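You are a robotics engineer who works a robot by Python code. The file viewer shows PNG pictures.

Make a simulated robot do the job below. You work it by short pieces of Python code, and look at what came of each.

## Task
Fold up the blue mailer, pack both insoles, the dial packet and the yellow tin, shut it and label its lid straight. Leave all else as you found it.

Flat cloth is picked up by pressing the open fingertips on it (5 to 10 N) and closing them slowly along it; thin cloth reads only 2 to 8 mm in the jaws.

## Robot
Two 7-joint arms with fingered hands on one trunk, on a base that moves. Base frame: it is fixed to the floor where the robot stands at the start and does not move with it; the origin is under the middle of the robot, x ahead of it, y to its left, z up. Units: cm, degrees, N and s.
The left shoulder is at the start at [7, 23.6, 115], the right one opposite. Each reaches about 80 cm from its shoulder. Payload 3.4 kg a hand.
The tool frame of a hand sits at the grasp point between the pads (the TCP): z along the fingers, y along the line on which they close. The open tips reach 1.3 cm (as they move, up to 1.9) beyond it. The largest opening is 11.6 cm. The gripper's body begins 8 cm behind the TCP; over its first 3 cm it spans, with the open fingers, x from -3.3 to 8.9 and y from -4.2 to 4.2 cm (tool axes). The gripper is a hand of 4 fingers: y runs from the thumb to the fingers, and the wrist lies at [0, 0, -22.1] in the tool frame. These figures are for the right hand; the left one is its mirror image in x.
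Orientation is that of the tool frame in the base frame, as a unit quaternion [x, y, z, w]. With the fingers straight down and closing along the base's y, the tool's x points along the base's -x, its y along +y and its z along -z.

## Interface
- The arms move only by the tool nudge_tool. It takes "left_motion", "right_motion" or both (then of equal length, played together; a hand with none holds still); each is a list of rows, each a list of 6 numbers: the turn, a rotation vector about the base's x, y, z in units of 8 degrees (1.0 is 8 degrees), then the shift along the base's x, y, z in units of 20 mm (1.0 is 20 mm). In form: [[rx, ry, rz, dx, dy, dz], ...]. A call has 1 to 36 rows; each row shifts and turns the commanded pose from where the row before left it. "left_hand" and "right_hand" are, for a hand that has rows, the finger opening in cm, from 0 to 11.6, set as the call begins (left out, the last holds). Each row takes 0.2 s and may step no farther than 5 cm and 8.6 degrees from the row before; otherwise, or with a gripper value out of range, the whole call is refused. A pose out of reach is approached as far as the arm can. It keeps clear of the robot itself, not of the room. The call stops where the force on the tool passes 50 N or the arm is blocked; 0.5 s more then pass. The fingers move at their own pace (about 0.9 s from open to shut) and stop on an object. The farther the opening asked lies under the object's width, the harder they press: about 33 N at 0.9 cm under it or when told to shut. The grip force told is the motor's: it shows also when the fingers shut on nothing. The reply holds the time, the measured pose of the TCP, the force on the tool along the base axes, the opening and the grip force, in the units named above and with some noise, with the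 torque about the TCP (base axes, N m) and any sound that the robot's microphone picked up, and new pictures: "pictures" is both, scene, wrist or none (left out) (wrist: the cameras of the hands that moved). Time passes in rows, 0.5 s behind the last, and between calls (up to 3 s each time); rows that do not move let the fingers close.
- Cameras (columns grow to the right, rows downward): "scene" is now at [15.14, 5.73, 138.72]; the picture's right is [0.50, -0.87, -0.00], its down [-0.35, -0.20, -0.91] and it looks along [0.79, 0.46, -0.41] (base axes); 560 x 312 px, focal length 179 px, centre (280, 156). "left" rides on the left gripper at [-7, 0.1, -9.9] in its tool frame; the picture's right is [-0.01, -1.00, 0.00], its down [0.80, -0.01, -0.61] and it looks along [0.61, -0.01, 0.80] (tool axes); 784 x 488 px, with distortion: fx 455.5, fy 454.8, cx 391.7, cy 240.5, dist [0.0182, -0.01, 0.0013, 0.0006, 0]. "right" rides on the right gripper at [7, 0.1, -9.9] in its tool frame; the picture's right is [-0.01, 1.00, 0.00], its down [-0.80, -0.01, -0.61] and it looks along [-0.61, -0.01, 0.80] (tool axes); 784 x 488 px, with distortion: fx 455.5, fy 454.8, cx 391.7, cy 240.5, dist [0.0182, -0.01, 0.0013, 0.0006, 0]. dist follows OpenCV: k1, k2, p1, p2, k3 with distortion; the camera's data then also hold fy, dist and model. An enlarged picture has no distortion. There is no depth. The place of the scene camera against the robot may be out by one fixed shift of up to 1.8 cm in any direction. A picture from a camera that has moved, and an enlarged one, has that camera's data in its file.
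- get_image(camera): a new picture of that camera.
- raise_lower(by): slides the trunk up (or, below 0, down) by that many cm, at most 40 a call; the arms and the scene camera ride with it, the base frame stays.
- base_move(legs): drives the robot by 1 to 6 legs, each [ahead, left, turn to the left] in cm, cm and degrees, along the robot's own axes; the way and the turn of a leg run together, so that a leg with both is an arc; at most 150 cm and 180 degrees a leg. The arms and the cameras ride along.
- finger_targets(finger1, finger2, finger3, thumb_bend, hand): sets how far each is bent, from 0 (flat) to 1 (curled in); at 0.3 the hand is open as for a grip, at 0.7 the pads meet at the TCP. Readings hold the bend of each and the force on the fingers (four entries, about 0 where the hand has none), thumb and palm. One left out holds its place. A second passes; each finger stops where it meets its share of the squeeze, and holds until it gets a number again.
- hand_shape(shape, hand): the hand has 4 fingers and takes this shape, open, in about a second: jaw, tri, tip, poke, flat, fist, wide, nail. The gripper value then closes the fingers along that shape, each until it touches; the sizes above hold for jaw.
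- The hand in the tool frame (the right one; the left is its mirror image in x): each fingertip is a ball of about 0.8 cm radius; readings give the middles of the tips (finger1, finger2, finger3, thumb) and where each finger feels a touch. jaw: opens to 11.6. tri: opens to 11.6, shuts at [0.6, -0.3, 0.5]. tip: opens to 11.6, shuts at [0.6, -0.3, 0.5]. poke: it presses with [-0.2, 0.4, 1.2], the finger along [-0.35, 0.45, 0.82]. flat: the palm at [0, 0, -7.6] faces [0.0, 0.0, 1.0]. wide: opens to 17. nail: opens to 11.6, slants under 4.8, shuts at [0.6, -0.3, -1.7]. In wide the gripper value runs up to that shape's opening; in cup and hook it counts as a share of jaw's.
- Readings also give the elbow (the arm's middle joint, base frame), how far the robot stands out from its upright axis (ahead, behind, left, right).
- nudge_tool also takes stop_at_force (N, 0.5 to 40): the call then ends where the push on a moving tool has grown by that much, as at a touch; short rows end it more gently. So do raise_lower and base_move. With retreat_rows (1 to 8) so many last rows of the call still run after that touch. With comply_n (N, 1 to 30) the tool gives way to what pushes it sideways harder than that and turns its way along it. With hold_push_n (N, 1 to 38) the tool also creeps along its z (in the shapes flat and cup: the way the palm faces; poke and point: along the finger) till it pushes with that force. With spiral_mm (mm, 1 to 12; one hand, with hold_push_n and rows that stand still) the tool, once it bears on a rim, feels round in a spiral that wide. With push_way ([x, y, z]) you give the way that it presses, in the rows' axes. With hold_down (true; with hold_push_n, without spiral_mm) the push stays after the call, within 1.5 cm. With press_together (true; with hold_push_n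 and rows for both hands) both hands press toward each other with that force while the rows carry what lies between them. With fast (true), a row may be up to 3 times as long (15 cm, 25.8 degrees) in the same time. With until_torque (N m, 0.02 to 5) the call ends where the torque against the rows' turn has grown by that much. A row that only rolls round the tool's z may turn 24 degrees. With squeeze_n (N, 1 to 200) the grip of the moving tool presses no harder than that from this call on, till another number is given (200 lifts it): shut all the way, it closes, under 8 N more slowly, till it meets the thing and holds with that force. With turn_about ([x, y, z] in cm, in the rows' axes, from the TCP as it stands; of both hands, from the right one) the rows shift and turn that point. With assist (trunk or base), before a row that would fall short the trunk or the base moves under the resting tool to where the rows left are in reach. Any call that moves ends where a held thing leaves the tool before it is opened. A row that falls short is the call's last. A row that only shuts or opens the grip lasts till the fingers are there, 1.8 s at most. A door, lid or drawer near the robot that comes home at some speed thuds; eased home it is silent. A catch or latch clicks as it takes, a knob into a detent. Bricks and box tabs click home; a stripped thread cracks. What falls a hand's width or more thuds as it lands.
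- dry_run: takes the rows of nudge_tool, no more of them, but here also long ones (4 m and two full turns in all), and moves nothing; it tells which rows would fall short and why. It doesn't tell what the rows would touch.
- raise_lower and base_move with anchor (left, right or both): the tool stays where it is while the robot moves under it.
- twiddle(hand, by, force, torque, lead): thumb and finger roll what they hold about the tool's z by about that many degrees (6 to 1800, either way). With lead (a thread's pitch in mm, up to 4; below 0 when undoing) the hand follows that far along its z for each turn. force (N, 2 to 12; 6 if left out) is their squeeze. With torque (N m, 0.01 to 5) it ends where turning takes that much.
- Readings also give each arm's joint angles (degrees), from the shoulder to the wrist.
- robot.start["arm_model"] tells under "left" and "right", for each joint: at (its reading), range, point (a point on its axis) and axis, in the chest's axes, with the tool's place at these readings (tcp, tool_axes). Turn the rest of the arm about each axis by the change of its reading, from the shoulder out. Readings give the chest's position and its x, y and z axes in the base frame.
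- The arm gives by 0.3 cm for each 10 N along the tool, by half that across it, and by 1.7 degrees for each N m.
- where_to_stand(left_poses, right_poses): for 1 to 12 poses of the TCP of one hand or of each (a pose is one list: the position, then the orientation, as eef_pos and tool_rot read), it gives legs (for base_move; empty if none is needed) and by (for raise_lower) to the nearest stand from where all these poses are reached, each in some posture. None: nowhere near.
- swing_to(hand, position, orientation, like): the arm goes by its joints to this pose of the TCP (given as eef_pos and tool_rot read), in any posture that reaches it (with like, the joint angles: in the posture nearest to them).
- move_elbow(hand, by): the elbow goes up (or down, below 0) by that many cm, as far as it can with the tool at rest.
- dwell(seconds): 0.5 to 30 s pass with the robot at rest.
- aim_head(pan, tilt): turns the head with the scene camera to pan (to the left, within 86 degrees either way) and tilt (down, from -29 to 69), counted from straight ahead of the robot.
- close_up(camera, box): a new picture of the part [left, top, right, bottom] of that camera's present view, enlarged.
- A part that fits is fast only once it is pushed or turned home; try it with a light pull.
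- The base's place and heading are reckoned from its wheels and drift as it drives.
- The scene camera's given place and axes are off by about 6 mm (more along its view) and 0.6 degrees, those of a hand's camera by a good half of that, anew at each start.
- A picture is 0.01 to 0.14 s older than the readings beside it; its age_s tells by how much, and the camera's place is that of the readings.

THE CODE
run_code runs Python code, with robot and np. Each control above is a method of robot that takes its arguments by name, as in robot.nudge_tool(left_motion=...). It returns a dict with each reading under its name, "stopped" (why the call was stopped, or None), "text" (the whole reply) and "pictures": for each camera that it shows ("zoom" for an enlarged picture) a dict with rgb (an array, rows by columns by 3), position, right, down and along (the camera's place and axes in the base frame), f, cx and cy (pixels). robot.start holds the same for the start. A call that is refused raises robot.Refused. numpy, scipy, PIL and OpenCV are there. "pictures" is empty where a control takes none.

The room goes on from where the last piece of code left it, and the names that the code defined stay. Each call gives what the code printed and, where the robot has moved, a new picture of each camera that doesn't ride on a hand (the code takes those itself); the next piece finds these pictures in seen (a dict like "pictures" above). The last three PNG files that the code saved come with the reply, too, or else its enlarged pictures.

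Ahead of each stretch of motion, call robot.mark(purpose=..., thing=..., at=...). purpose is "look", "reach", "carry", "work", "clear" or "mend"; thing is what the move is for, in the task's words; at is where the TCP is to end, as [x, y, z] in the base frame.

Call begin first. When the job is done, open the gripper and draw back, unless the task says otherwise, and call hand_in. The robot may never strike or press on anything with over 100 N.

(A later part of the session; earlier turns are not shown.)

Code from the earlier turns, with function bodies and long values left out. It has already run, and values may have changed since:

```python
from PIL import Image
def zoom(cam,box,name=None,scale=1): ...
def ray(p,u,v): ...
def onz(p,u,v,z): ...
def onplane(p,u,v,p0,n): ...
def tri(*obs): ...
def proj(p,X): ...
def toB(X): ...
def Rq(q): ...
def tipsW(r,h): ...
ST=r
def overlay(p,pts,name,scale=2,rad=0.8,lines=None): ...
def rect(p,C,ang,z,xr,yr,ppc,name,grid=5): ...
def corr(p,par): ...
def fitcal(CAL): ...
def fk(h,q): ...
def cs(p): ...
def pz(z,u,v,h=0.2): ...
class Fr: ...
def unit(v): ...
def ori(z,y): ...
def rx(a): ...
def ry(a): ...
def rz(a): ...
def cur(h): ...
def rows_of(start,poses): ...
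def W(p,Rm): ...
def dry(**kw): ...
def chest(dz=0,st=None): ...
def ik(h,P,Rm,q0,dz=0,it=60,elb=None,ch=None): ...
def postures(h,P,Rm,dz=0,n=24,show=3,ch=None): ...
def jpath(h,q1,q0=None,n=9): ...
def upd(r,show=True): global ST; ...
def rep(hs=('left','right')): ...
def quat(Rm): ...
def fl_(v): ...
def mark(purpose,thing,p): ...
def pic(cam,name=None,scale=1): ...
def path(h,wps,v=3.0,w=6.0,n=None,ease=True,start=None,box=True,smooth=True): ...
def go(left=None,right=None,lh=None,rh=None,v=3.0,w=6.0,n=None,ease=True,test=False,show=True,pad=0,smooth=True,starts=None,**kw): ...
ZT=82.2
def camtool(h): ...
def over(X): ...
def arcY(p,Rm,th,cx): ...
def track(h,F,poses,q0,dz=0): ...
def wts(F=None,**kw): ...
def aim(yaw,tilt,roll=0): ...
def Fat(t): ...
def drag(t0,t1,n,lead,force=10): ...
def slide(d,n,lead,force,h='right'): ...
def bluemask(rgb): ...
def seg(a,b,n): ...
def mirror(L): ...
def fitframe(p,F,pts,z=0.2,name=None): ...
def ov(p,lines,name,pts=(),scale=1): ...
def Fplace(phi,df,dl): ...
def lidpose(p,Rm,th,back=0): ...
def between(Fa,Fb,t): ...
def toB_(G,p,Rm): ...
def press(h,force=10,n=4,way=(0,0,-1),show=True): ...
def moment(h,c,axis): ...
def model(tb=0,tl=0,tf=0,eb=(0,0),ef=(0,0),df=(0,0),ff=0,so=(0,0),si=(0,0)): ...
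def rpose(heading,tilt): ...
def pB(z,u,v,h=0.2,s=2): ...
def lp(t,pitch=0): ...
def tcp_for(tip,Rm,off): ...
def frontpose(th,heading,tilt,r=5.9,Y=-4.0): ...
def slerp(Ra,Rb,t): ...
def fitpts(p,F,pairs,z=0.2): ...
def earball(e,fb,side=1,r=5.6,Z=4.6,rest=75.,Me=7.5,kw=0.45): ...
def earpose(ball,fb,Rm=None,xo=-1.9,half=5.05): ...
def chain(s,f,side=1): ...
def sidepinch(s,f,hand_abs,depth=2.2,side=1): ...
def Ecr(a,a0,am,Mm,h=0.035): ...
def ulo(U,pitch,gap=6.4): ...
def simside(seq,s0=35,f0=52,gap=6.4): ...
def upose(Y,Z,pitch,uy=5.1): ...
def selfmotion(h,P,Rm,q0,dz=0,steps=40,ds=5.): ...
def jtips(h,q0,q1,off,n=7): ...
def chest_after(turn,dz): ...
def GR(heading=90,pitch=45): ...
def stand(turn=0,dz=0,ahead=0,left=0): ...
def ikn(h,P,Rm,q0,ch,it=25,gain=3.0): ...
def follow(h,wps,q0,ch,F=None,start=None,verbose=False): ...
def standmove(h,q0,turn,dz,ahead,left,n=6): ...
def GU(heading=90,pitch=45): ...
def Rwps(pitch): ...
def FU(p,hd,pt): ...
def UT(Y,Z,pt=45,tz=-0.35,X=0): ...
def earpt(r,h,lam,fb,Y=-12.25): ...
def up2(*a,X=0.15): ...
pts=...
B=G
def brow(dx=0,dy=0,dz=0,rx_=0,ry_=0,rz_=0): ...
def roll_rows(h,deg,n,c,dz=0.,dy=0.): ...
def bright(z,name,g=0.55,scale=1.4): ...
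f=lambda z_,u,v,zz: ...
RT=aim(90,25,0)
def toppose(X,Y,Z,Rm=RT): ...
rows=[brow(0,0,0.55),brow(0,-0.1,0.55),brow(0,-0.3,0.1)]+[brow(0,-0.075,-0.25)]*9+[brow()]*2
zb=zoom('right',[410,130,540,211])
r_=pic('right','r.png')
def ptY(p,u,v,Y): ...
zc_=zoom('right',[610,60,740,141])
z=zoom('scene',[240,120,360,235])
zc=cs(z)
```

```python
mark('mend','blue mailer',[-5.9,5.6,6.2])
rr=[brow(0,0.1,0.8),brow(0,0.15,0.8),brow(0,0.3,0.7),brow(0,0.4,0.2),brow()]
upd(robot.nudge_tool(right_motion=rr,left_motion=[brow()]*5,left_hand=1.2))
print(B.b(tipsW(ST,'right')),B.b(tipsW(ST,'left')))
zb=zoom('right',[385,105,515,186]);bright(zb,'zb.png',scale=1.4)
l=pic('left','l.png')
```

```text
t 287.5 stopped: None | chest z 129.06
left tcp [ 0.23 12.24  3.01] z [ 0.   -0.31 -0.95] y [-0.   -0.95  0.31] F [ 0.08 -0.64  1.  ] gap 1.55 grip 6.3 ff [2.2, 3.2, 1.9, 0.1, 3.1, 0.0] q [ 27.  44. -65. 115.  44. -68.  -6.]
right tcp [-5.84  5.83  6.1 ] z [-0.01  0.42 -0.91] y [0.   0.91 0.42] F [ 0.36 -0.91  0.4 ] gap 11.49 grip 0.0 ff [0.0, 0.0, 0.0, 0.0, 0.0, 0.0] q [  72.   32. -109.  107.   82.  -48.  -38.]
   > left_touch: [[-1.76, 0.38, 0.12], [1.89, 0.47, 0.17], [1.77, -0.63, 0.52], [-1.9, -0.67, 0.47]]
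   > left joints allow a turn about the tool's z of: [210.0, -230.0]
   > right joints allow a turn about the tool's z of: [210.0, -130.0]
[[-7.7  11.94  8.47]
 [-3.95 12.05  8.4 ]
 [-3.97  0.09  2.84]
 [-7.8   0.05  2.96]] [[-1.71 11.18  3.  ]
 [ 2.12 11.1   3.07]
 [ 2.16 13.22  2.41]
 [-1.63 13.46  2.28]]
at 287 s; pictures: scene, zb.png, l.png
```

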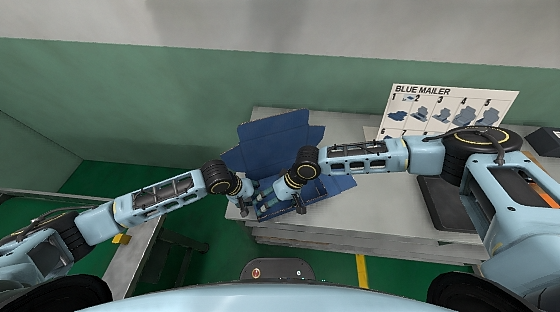

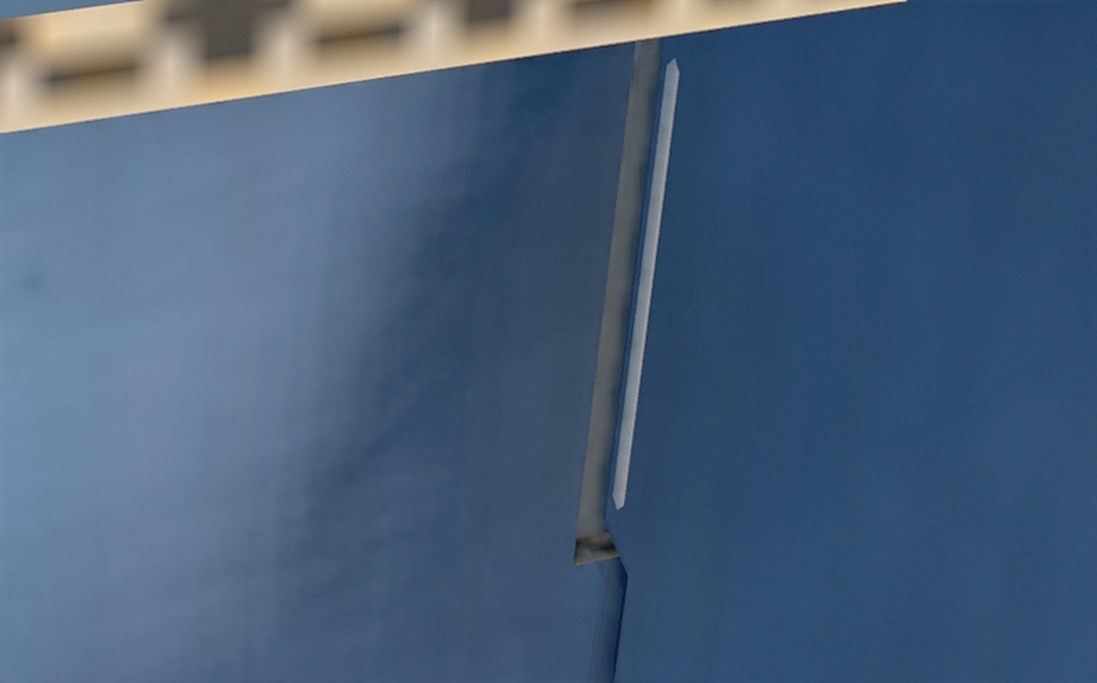

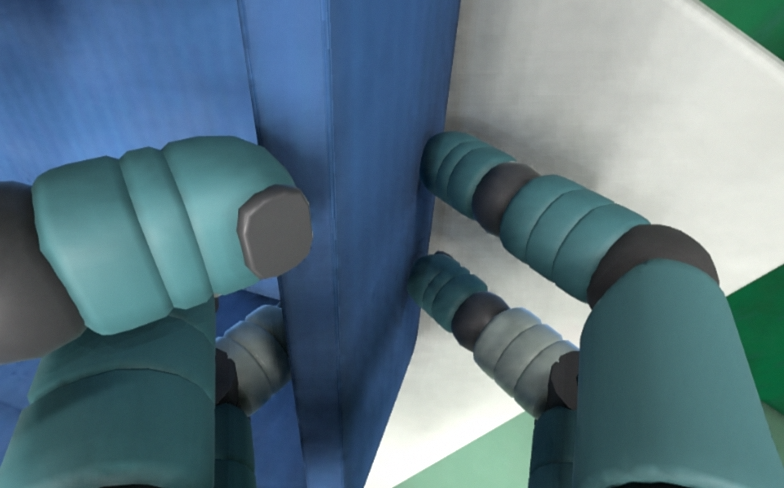

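```python
upd(robot.nudge_tool(left_motion=[brow(0,-0.1,0)]*2+[brow()]*2,left_hand=2.0))
print(B.b(tipsW(ST,'left')),ST['left_fingertips'],ST['left_bend'])
zb=zoom('right',[385,105,515,186]);bright(zb,'zb.png',scale=1.4)
l=pic('left','l.png')
```

```text
t 289.1 stopped: None | chest z 129.05
left tcp [ 0.25 12.1   2.81] z [ 0.   -0.31 -0.95] y [ 0.   -0.95  0.31] F [ 0.36 -0.21  1.5 ] gap 2.01 grip 0.1 ff [0.9, 0.8, 0.7, 0.1, 1.1, 0.0] q [ 28.  44. -65. 114.  44. -68.  -6.]
right tcp [-5.86  5.85  6.09] z [-0.01  0.42 -0.91] y [0.   0.91 0.42] F [-0.22  0.35  0.3 ] gap 11.49 grip 0.0 ff [0.0, 0.2, 0.1, 0.1, 0.0, 0.0] q [  72.   32. -109.  107.   82.  -48.  -38.]
   > left_touch: [[-1.81, 0.53, 0.11], [1.92, 0.7, 0.04], [1.81, -0.81, 0.49], [-1.99, -0.93, 0.63]]
   > left joints allow a turn about the tool's z of: [210.0, -230.0]
[[-1.59 10.84  2.86]
 [ 2.16 10.7   2.9 ]
 [ 2.05 13.43  2.05]
 [-1.62 13.52  2.08]] [[-1.84, 1.21, 0.34], [1.91, 1.36, 0.35], [1.8, -1.5, 0.32], [-1.87, -1.58, 0.26]] [0.68, 0.67, 0.66, 0.63]
at 289 s; pictures: scene, zb.png, l.png
```

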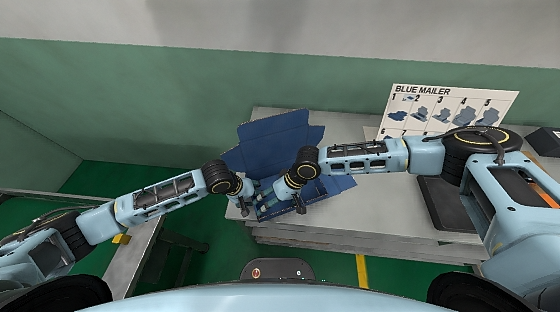

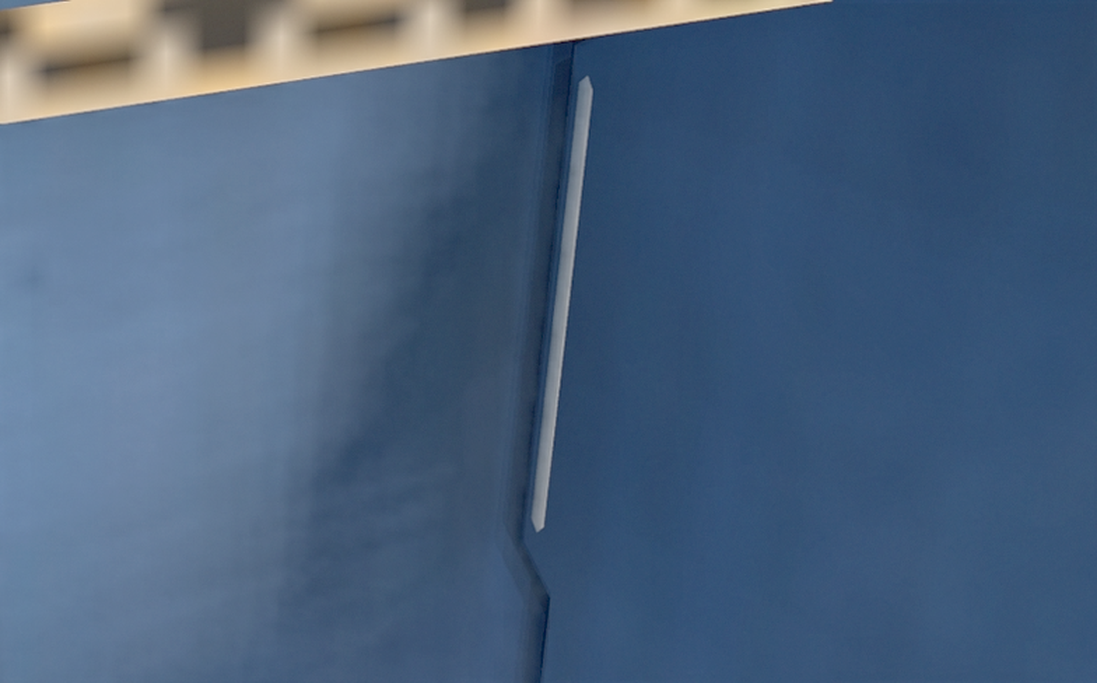

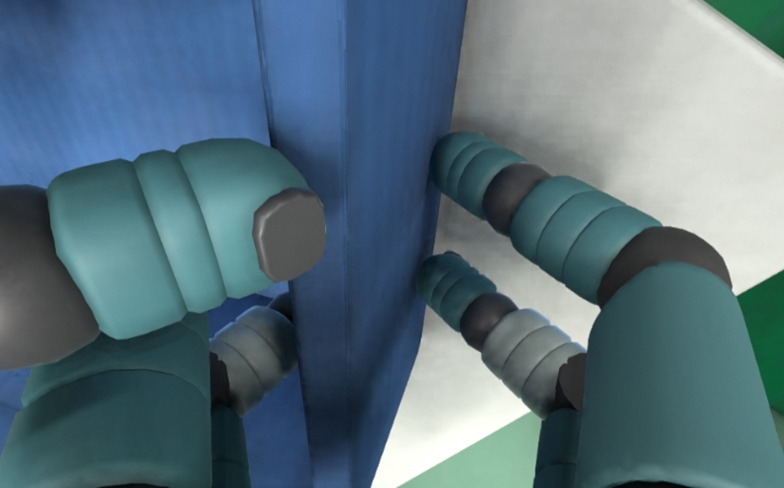

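```python
mark('work','blue mailer',[-5.85,5.4,5.2])
upd(robot.nudge_tool(right_motion=[brow(0,-0.085,-0.25)]*6+[brow()]))
print(B.b(tipsW(ST,'right')))
za=zoom('right',[395,125,525,206]);bright(za,'za.png',scale=1.4)
mark('work','blue mailer',[0.25,12.25,2.85])
upd(robot.nudge_tool(left_motion=[brow(0,0.05,0)]*3+[brow()]*5,left_hand=0,squeeze_n=18))
print(B.b(tipsW(ST,'right')),B.b(tipsW(ST,'left')))
zb=zoom('right',[395,125,525,206]);bright(zb,'zb.png',scale=1.4)
l=pic('left','l.png')
```

```text
t 291.2 stopped: None | chest z 129.04
left tcp [ 0.22 12.12  2.78] z [ 0.   -0.31 -0.95] y [ 0.   -0.95  0.31] F [ 0.68  1.99 -0.5 ] gap 2.04 grip 0.1 ff [0.6, 0.7, 1.3, 0.1, 2.0, 0.1] q [ 28.  44. -65. 114.  44. -68.  -6.]
right tcp [-5.87  5.29  5.21] z [-0.    0.44 -0.9 ] y [-0.    0.9   0.44] F [-0.68 -2.55 11.  ] gap 11.5 grip 0.0 ff [5.0, 8.0, 0.1, 0.0, 0.0, 0.0] q [  70.   32. -109.  105.   83.  -46.  -41.]
   > left_touch: [[-1.86, 0.52, 0.09], [1.91, 0.62, 0.08], [1.78, -0.79, 0.46], [-1.89, -0.88, 0.56]]
   > right_touch: [[1.88, 7.35, 0.97], [-1.72, 7.23, 0.89], -, -]
   > right joints allow a turn about the tool's z of: [220.0, -130.0]
[[-7.75 11.52  7.87]
 [-4.01 11.58  7.84]
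 [-3.98 -0.38  1.83]
 [-7.82 -0.42  1.93]]
t 293.8 stopped: None | chest z 129.04
left tcp [ 0.17 12.21  2.92] z [ 0.   -0.3  -0.95] y [ 0.   -0.95  0.3 ] F [ 1.63  0.09 -1.9 ] gap 1.66 grip 17.5 ff [11.9, 12.2, 12.6, 0.1, 11.7, 0.0] q [ 27.  44. -65. 114.  44. -68.  -6.]
right tcp [-5.89  5.44  5.21] z [-0.    0.45 -0.89] y [-0.    0.89  0.45] F [-0.92  0.34 12.3 ] gap 11.5 grip 0.1 ff [6.2, 10.2, 0.0, 0.1, 0.0, 0.1] q [  70.   32. -108.  105.   83.  -46.  -42.]
   > left_touch: [[-1.81, 0.3, 0.02], [1.88, 0.53, 0.1], [1.8, -0.61, 0.37], [-1.82, -0.87, 0.43]]
   > right_touch: [[2.05, 7.41, 1.08], [-1.62, 7.16, 1.01], -, -]
   > left joints allow a turn about the tool's z of: [210.0, -230.0]
[[-7.83 11.69  7.77]
 [-4.08 11.54  7.74]
 [-4.   -0.21  1.8 ]
 [-7.84 -0.24  1.89]] [[-1.73 11.37  2.93]
 [ 1.97 11.22  3.03]
 [ 2.04 13.15  2.42]
 [-1.66 13.32  2.24]]
at 294 s; pictures: scene, za.png, zb.png, l.png
```

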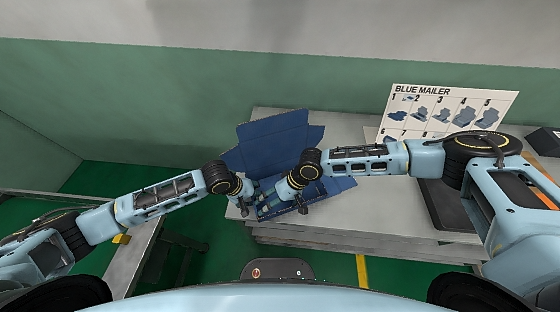

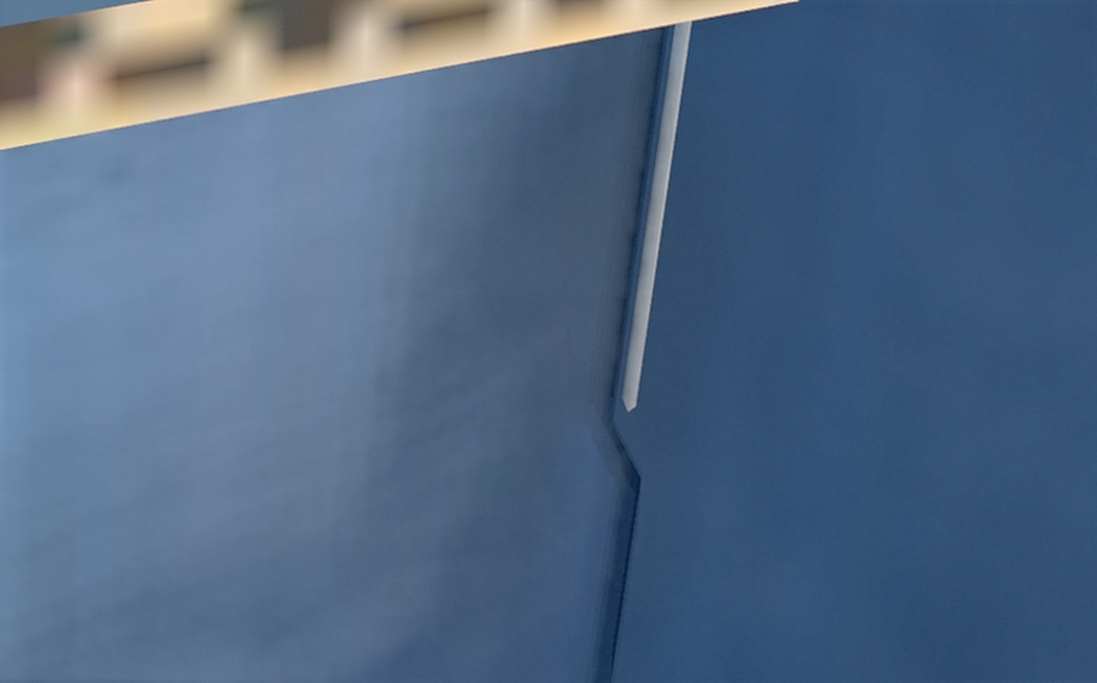

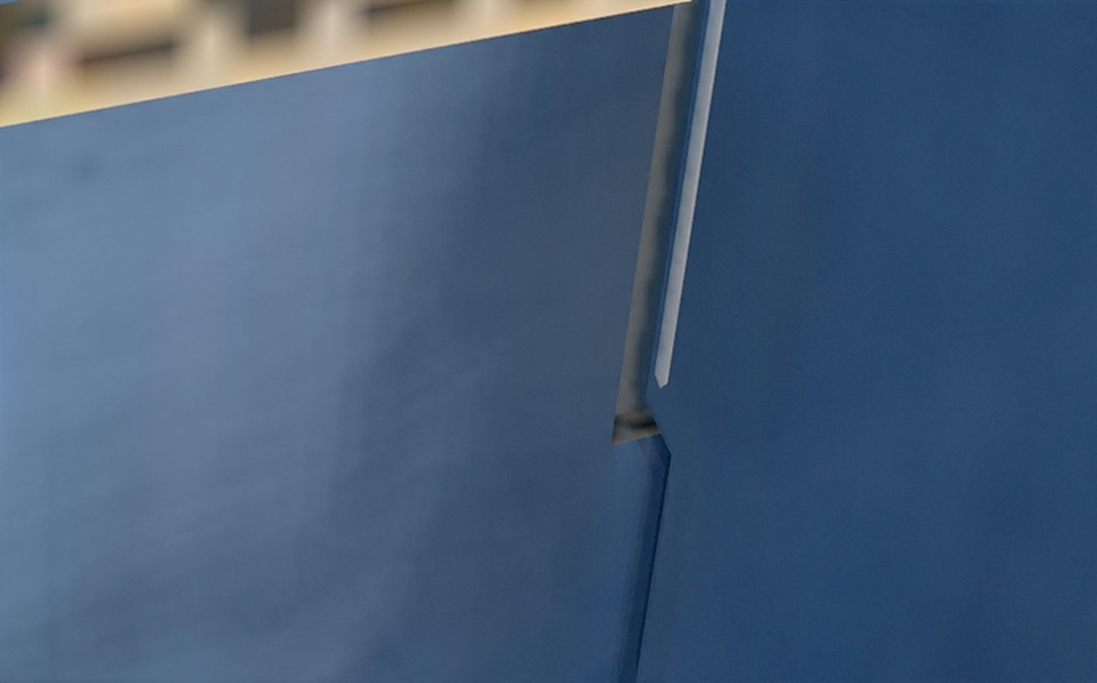

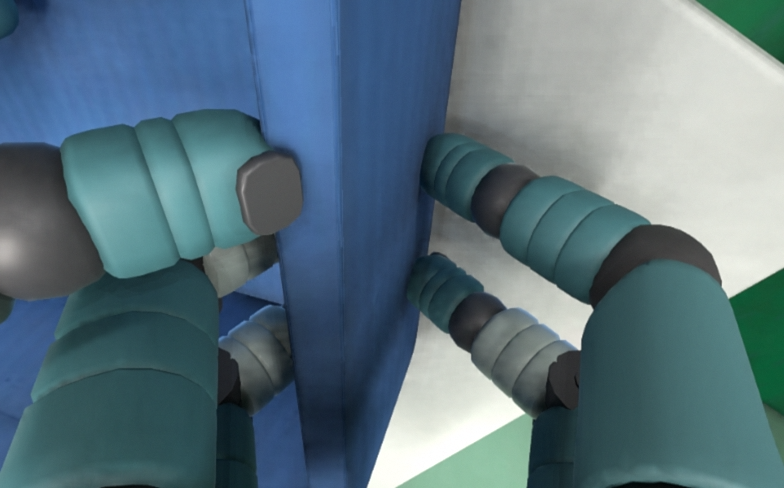

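```python
l=pic('left');P,Rm=cur('right')
tc=[P+Rm@np.array(t) for t in ST['right_touch'] if t is not None]
L=[[[x,y,zz] for x in np.linspace(-8,7.5,9)] for y,zz in ((12.4,7.65),(11.8,7.65),(11.5,7.35),(12.7,7.35))]
overlay(l,list(tipsW(ST,'right')[:2]),'l.png',scale=1,rad=0.62,lines=[B.w(np.array(x)) for x in L])
im=Image.open('l.png');from PIL import ImageDraw;d=ImageDraw.Draw(im)
for t in tc:
    u,v=proj(l,t)[0];d.ellipse([u-3,v-3,u+3,v+3],fill=(0,255,0));print(B.b(t))
im.save('l.png')
zl=zoom('left',[290,380,464,488]);bright(zl,'za.png')
z2=zoom('scene',[252,200,282,227],'z2.png',2)
print(B.b(l['position']))
```

```text
[-7.94 12.55  7.56]
[-4.27 12.3   7.51]
[-6.94 14.95 12.25]
at 294 s; pictures: l.png, za.png, z2.png
```

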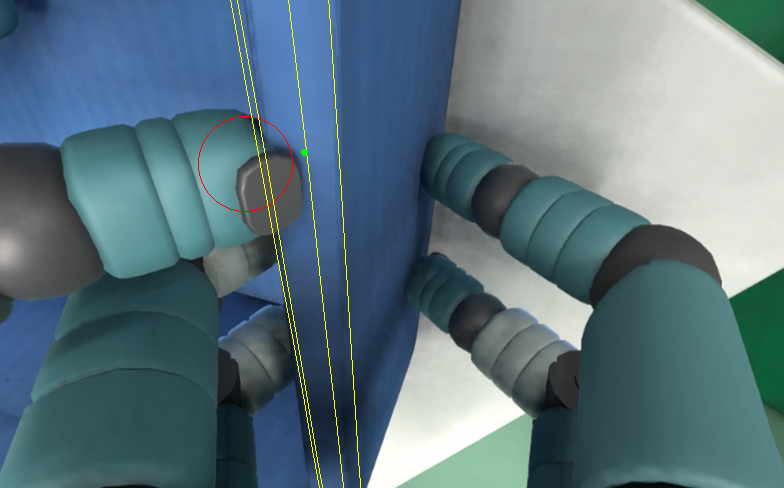

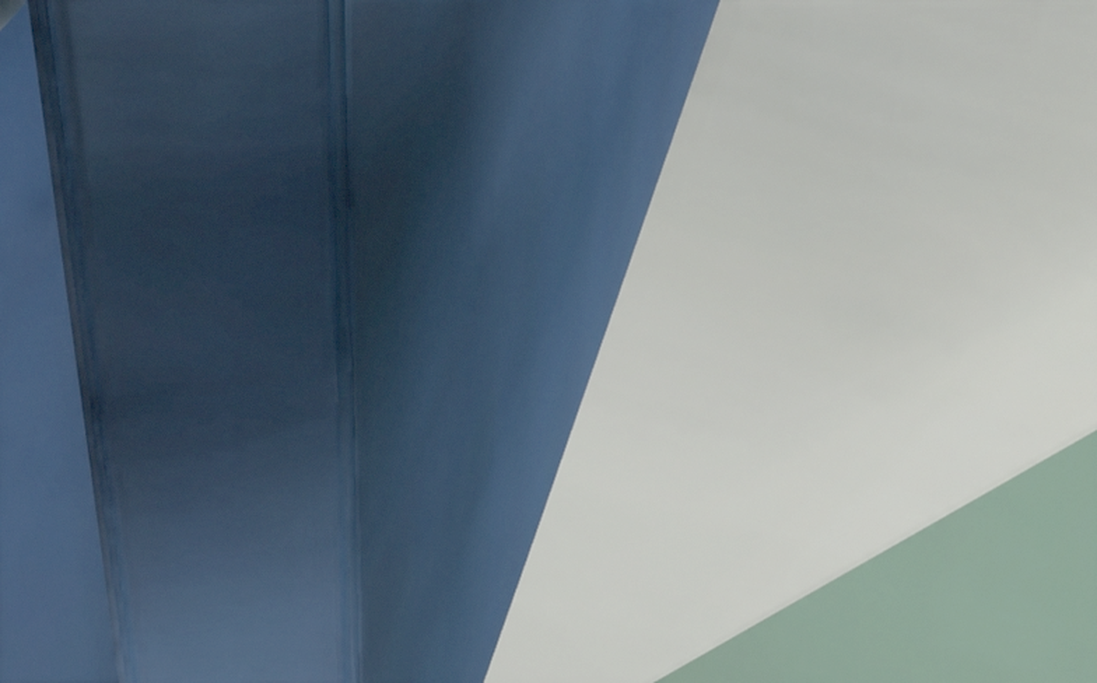

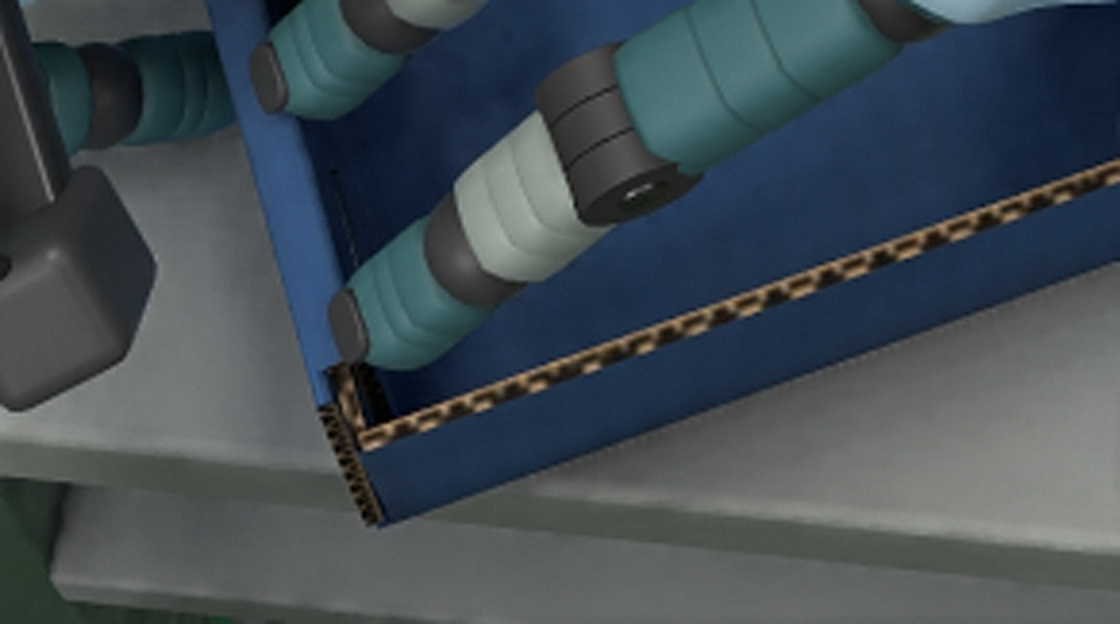

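```python
cmdR=W([-5.85,5.33,4.595],RT)
R18=aim(90,18,0)
wp=[toppose(-5.85,11.55,8.3),toppose(-5.85,11.8,8.9,aim(90,21,0)),toppose(-5.85,12.1,8.7,R18)]
mark('mend','blue mailer',wp[-1][0])
rr=rows_of(cmdR,path('right',wp,n=6,start=cmdR))
upd(robot.nudge_tool(right_motion=rr,left_motion=[brow()]*6,left_hand=0,squeeze_n=6.5),show=False)
print(B.b(tipsW(ST,'right'))[:2],ST['left_finger forces'],ST['right_force'])
za=zoom('right',[420,105,550,186]);bright(za,'za.png',scale=1.4)
mark('work','blue mailer',wp[-1][0]-[0,0,1.6])
upd(robot.nudge_tool(right_motion=[brow(0,-0.025,-0.25)]*9+[brow()]*2,stop_at_force=34))
print(B.b(tipsW(ST,'right')))
zb=zoom('right',[430,125,560,206]);bright(zb,'zb.png',scale=1.4)
l=pic('left','l.png')
```

```text
[[-7.83 12.14  8.91]
 [-4.09 12.11  8.83]] [2.9, 2.7, 3.4, 0.0, 2.3, 0.0] [-0.3, -1.2, -0.2]
t 298.3 stopped: None | chest z 129.01
left tcp [ 0.2  12.21  2.93] z [ 0.   -0.31 -0.95] y [ 0.   -0.95  0.31] F [1.84 0.16 0.1 ] gap 1.66 grip 6.4 ff [1.6, 2.2, 2.4, 0.0, 2.8, 0.0] q [ 27.  44. -65. 114.  44. -68.  -6.]
right tcp [-5.86  5.63  5.74] z [ 0.01  0.35 -0.94] y [-0.    0.94  0.35] F [-0.76 -1.49 18.9 ] gap 11.53 grip 0.0 ff [9.9, 15.0, 0.1, 0.1, 0.1, 0.1] q [  73.   30. -109.  107.   77.  -51.  -33.]
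   > left_touch: [[-1.76, 0.35, 0.09], [1.91, 0.52, 0.21], [1.69, -0.61, 0.41], [-1.88, -0.74, 0.46]]
   > right_touch: [[1.85, 7.51, 0.75], [-1.45, 7.43, 0.88], -, -]
   > right joints allow a turn about the tool's z of: [210.0, -140.0]
[[-7.77 12.26  7.82]
 [-3.95 12.06  7.74]
 [-3.96 -0.35  2.94]
 [-7.8  -0.37  3.02]]
at 298 s; pictures: scene, za.png, zb.png, l.png
```

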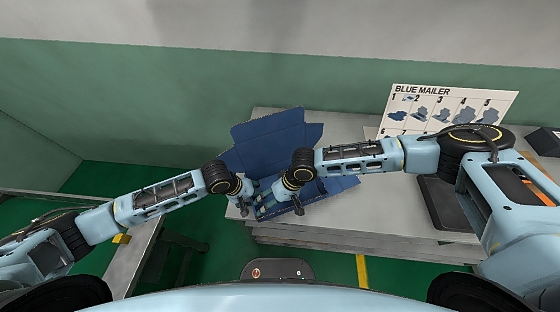

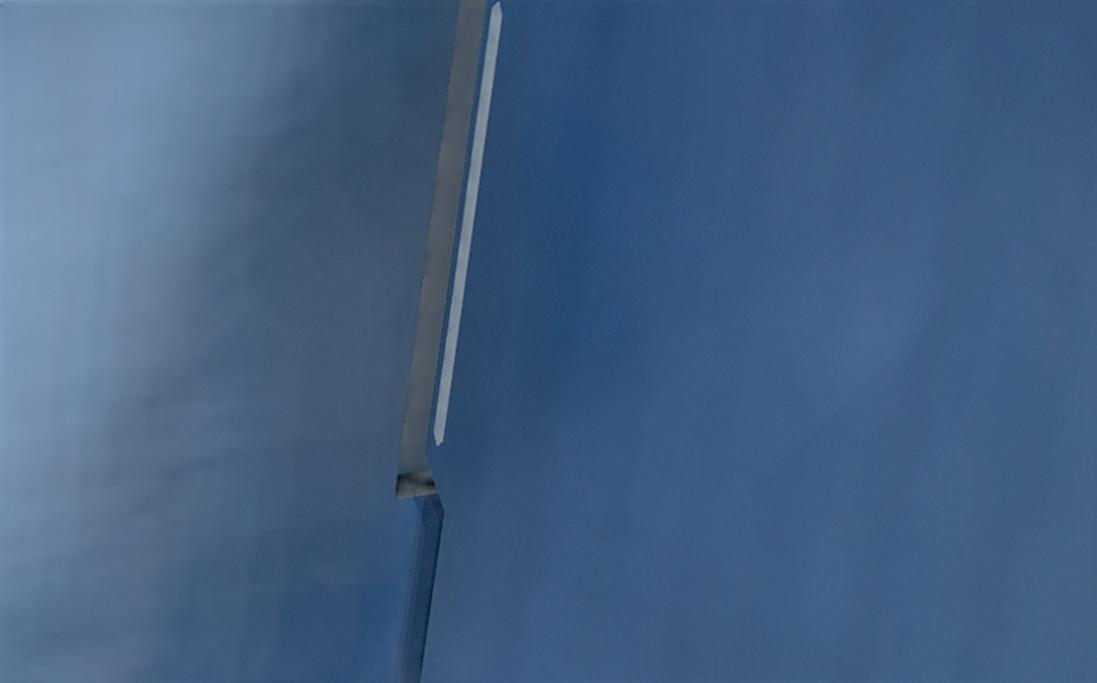

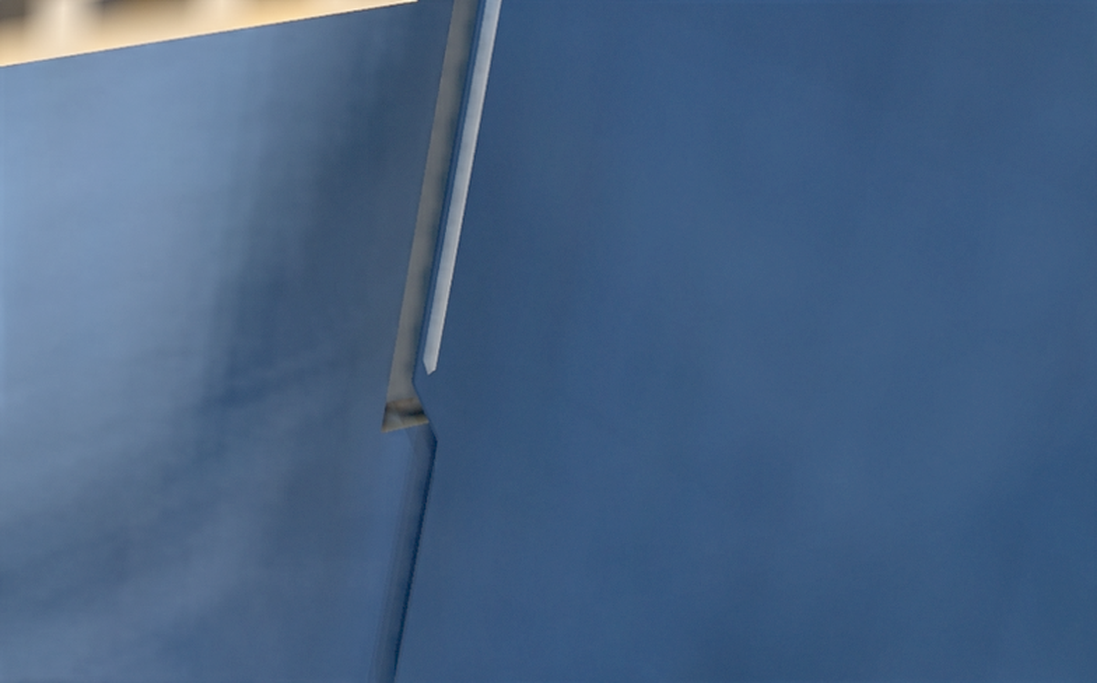

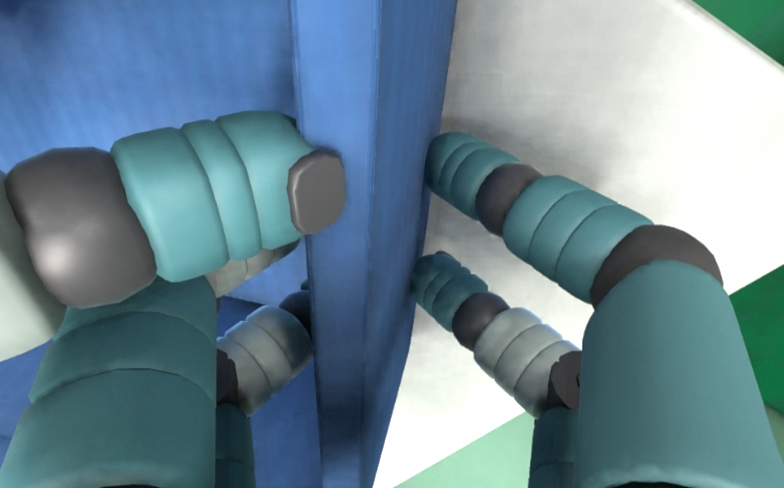

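```python
upd(robot.nudge_tool(right_motion=[brow(0,0,-0.22)]*5+[brow()]*2,stop_at_force=20))
print(B.b(tipsW(ST,'right')),ST['right_fingertips'])
zb=zoom('right',[440,135,570,216]);bright(zb,'zb.png',scale=1.4)
l=pic('left','l.png');r_=pic('right','r.png')
```

```text
t 300.4 stopped: None | chest z 128.99
left tcp [ 0.17 12.36  2.94] z [ 0.   -0.31 -0.95] y [ 0.   -0.95  0.31] F [1.46 2.35 0.3 ] gap 1.67 grip 6.4 ff [1.7, 2.0, 2.6, 0.1, 2.9, 0.0] q [ 28.  44. -65. 114.  44. -68.  -6.]
right tcp [-5.88  5.64  5.28] z [ 0.01  0.38 -0.92] y [-0.    0.92  0.38] F [-3.31 -0.96 33.5 ] gap 11.67 grip 0.2 ff [16.4, 27.0, 0.1, 0.0, 0.5, 0.0] q [  71.   30. -109.  106.   78.  -49.  -36.]
   > left_touch: [[-1.84, 0.14, 0.1], [1.86, 0.46, 0.11], [1.77, -0.62, 0.39], [-1.94, -0.85, 0.5]]
   > right_touch: [[1.94, 7.86, 0.69], [-1.64, 7.57, 0.68], -, [2.32, -7.4, 1.03]]
   > right joints allow a turn about the tool's z of: [210.0, -140.0]
[[-7.77 12.3   7.72]
 [-3.93 12.18  7.67]
 [-3.95 -0.24  2.31]
 [-7.8  -0.25  2.25]] [[1.87, 7.1, 0.27], [-1.97, 6.95, 0.31], [-1.89, -6.58, 0.52], [1.96, -6.59, 0.54]]
at 301 s; pictures: scene, zb.png, l.png, r.png
```

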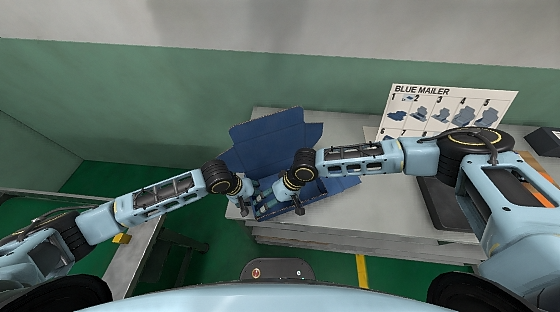

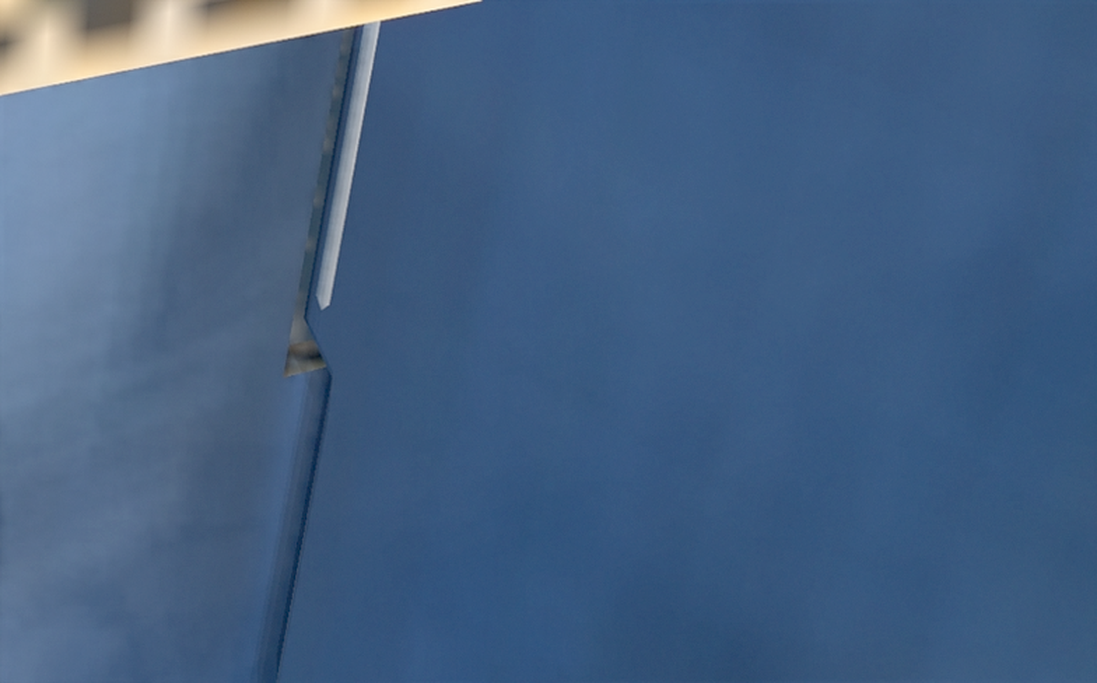

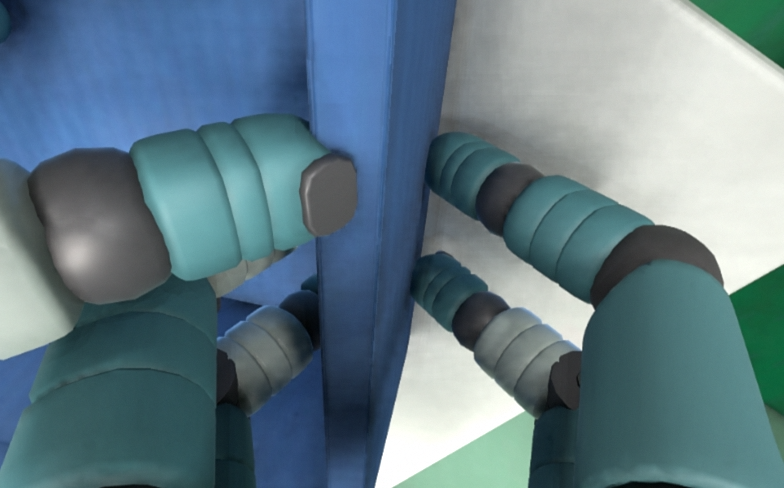

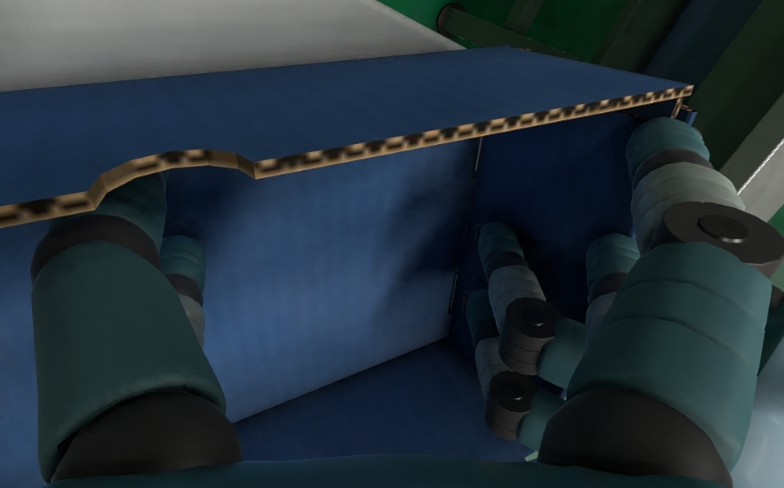

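```python
def ptX(p,u,v,X): return B.b(onplane(p,u,v,B.w([X,0,0]),B.R[:,0]))
def tabstate(z_,sc,root,cor,bead,s=1.4):
    c=B.b(onz(z_,sc[0]/s,sc[1]/s,ZT+0.3))
    out=[]
    for nm,uv,dx in (('root',root,-0.12),('corner',cor,-0.32),('bead',bead,-0.42)):
        q=ptX(z_,uv[0]/s,uv[1]/s,c[0]+dx);out.append('%s dY %.2f dZ %.2f'%(nm,q[1]-c[1],q[2]-c[2]))
    print(c.round(2),'cam',B.b(z_['position']).round(1),' | '.join(out))
tabstate(za,(395,498),(443,513),(427,455),(439,446))
tabstate(zb,(285,377),(330,375),(305,318),(325,310))
zc_=zoom('right',[610,60,740,141]);bright(zc_,'za.png',scale=1.4)
z=zoom('scene',[240,120,380,235]);zc=cs(z)
G=fitframe(zc,B,[p for p in pts if not (p[0]==-8.1 and -3<p[1]<3)])
Bk=B;B=G
ov(zc,model(tb=85,tf=85,eb=(90,90),ef=(90,90),so=(86,0),si=(180,0)),'o.png',pts=list(tipsW(ST,'left'))+list(tipsW(ST,'right')),scale=2);B=Bk
```

```text
[-3.09 11.43  0.3 ] cam [-12.7   2.6  16.7] root dY 0.05 dZ 0.43 | corner dY 0.07 dZ 0.16 | bead dY 0.08 dZ 0.27
[-3.27 11.3   0.3 ] cam [-12.9   1.9  14.3] root dY 0.09 dZ 0.24 | corner dY 0.07 dZ 0.01 | bead dY 0.10 dZ 0.13
shift [-0.45 -0.07 -2.06] median px 0.44 | in B0 [-8.72 11.09  0.  ] 35.05
at 301 s; pictures: za.png, o.png
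```

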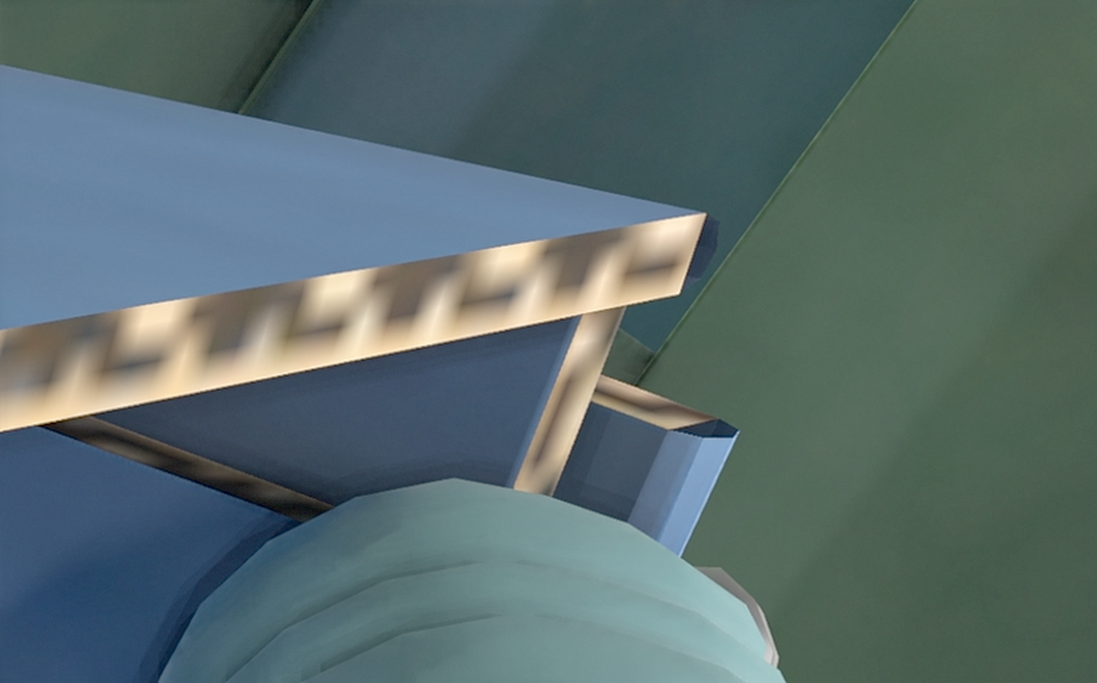

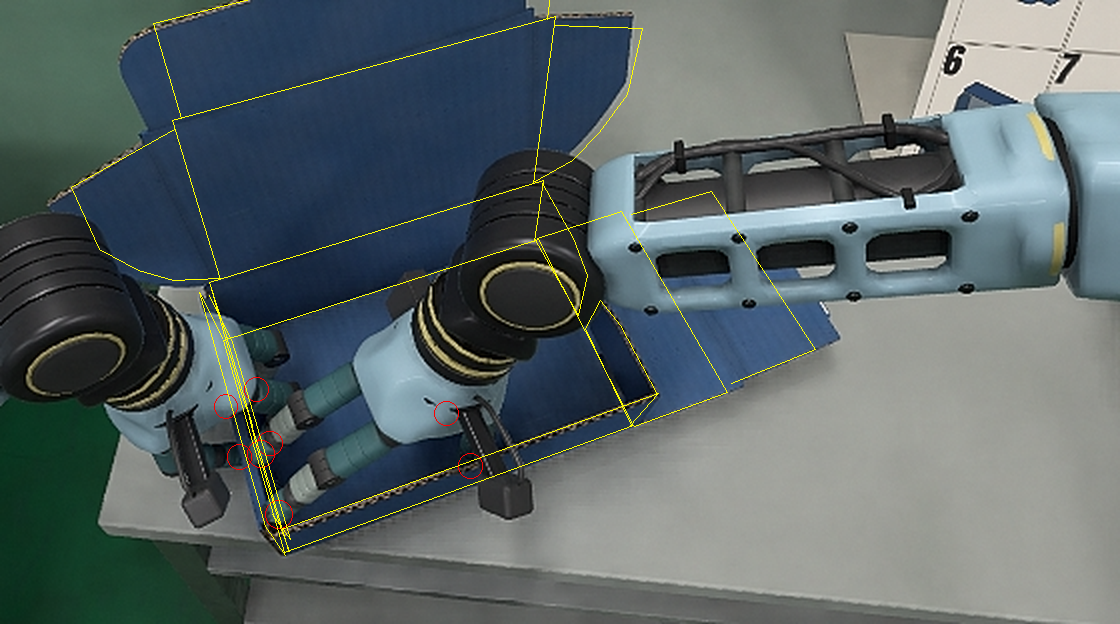

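```python
mark('mend','blue mailer',[-5.8,6.0,7.2])
rr=[brow(0,-0.12,0.45)]*5+[brow(0,0.1,0.5),brow(0,0.35,0.45),brow(0.05,0.45,0.1),brow(0.05,0.25,0)]+[brow()]
upd(robot.nudge_tool(right_motion=rr))
print(B.b(tipsW(ST,'right'))[:2])
z=zoom('scene',[240,120,380,235]);zc=cs(z)
G=fitframe(zc,B,[p for p in pts if not (p[0]==-8.1 and -3<p[1]<3)])
Bk=B;B=G
ov(zc,model(tb=85,tf=85,eb=(90,90),ef=(90,90),so=(90,0),si=(180,0)),'o.png',pts=list(tipsW(ST,'left'))+list(tipsW(ST,'right')),scale=2);B=Bk
l=pic('left');overlay(l,list(tipsW(ST,'right')[:2]),'l.png',scale=1,rad=0.8,lines=[B.w(np.array([[x,y,zz] for x in np.linspace(-8,7.5,9)])) for y,zz in ((12.7,7.35),(12.0,7.8))])
za=zoom('right',[420,105,550,186]);bright(za,'za.png',scale=1.4)
```

```text
t 303.4 stopped: None | chest z 129.04
left tcp [ 0.2  12.23  3.11] z [ 0.   -0.31 -0.95] y [ 0.   -0.95  0.31] F [-0.86  0.84 -0.7 ] gap 1.59 grip 6.4 ff [2.9, 2.8, 3.4, 0.0, 2.2, 0.0] q [ 27.  44. -65. 115.  44. -68.  -6.]
right tcp [-5.95  6.06  7.04] z [-0.01  0.31 -0.95] y [0.   0.95 0.31] F [ 1.07 -0.48 -0.1 ] gap 11.49 grip 0.1 ff [0.1, 0.0, 0.0, 0.0, 0.0, 0.1] q [  75.   27. -109.  108.   77.  -55.  -29.]
   > left_touch: [[-1.75, 0.42, 0.08], [1.97, 0.46, 0.1], [1.78, -0.58, 0.48], [-1.9, -0.69, 0.42]]
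   > right joints allow a turn about the tool's z of: [210.0, -140.0]
[[-7.79 12.42  8.53]
 [-4.   12.43  8.59]]
shift [-0.26 -0.15 -1.5 ] median px 0.47 | in B0 [-8.53 11.14  0.  ] 35.61
at 303 s; pictures: scene, o.png, l.png, za.png
```

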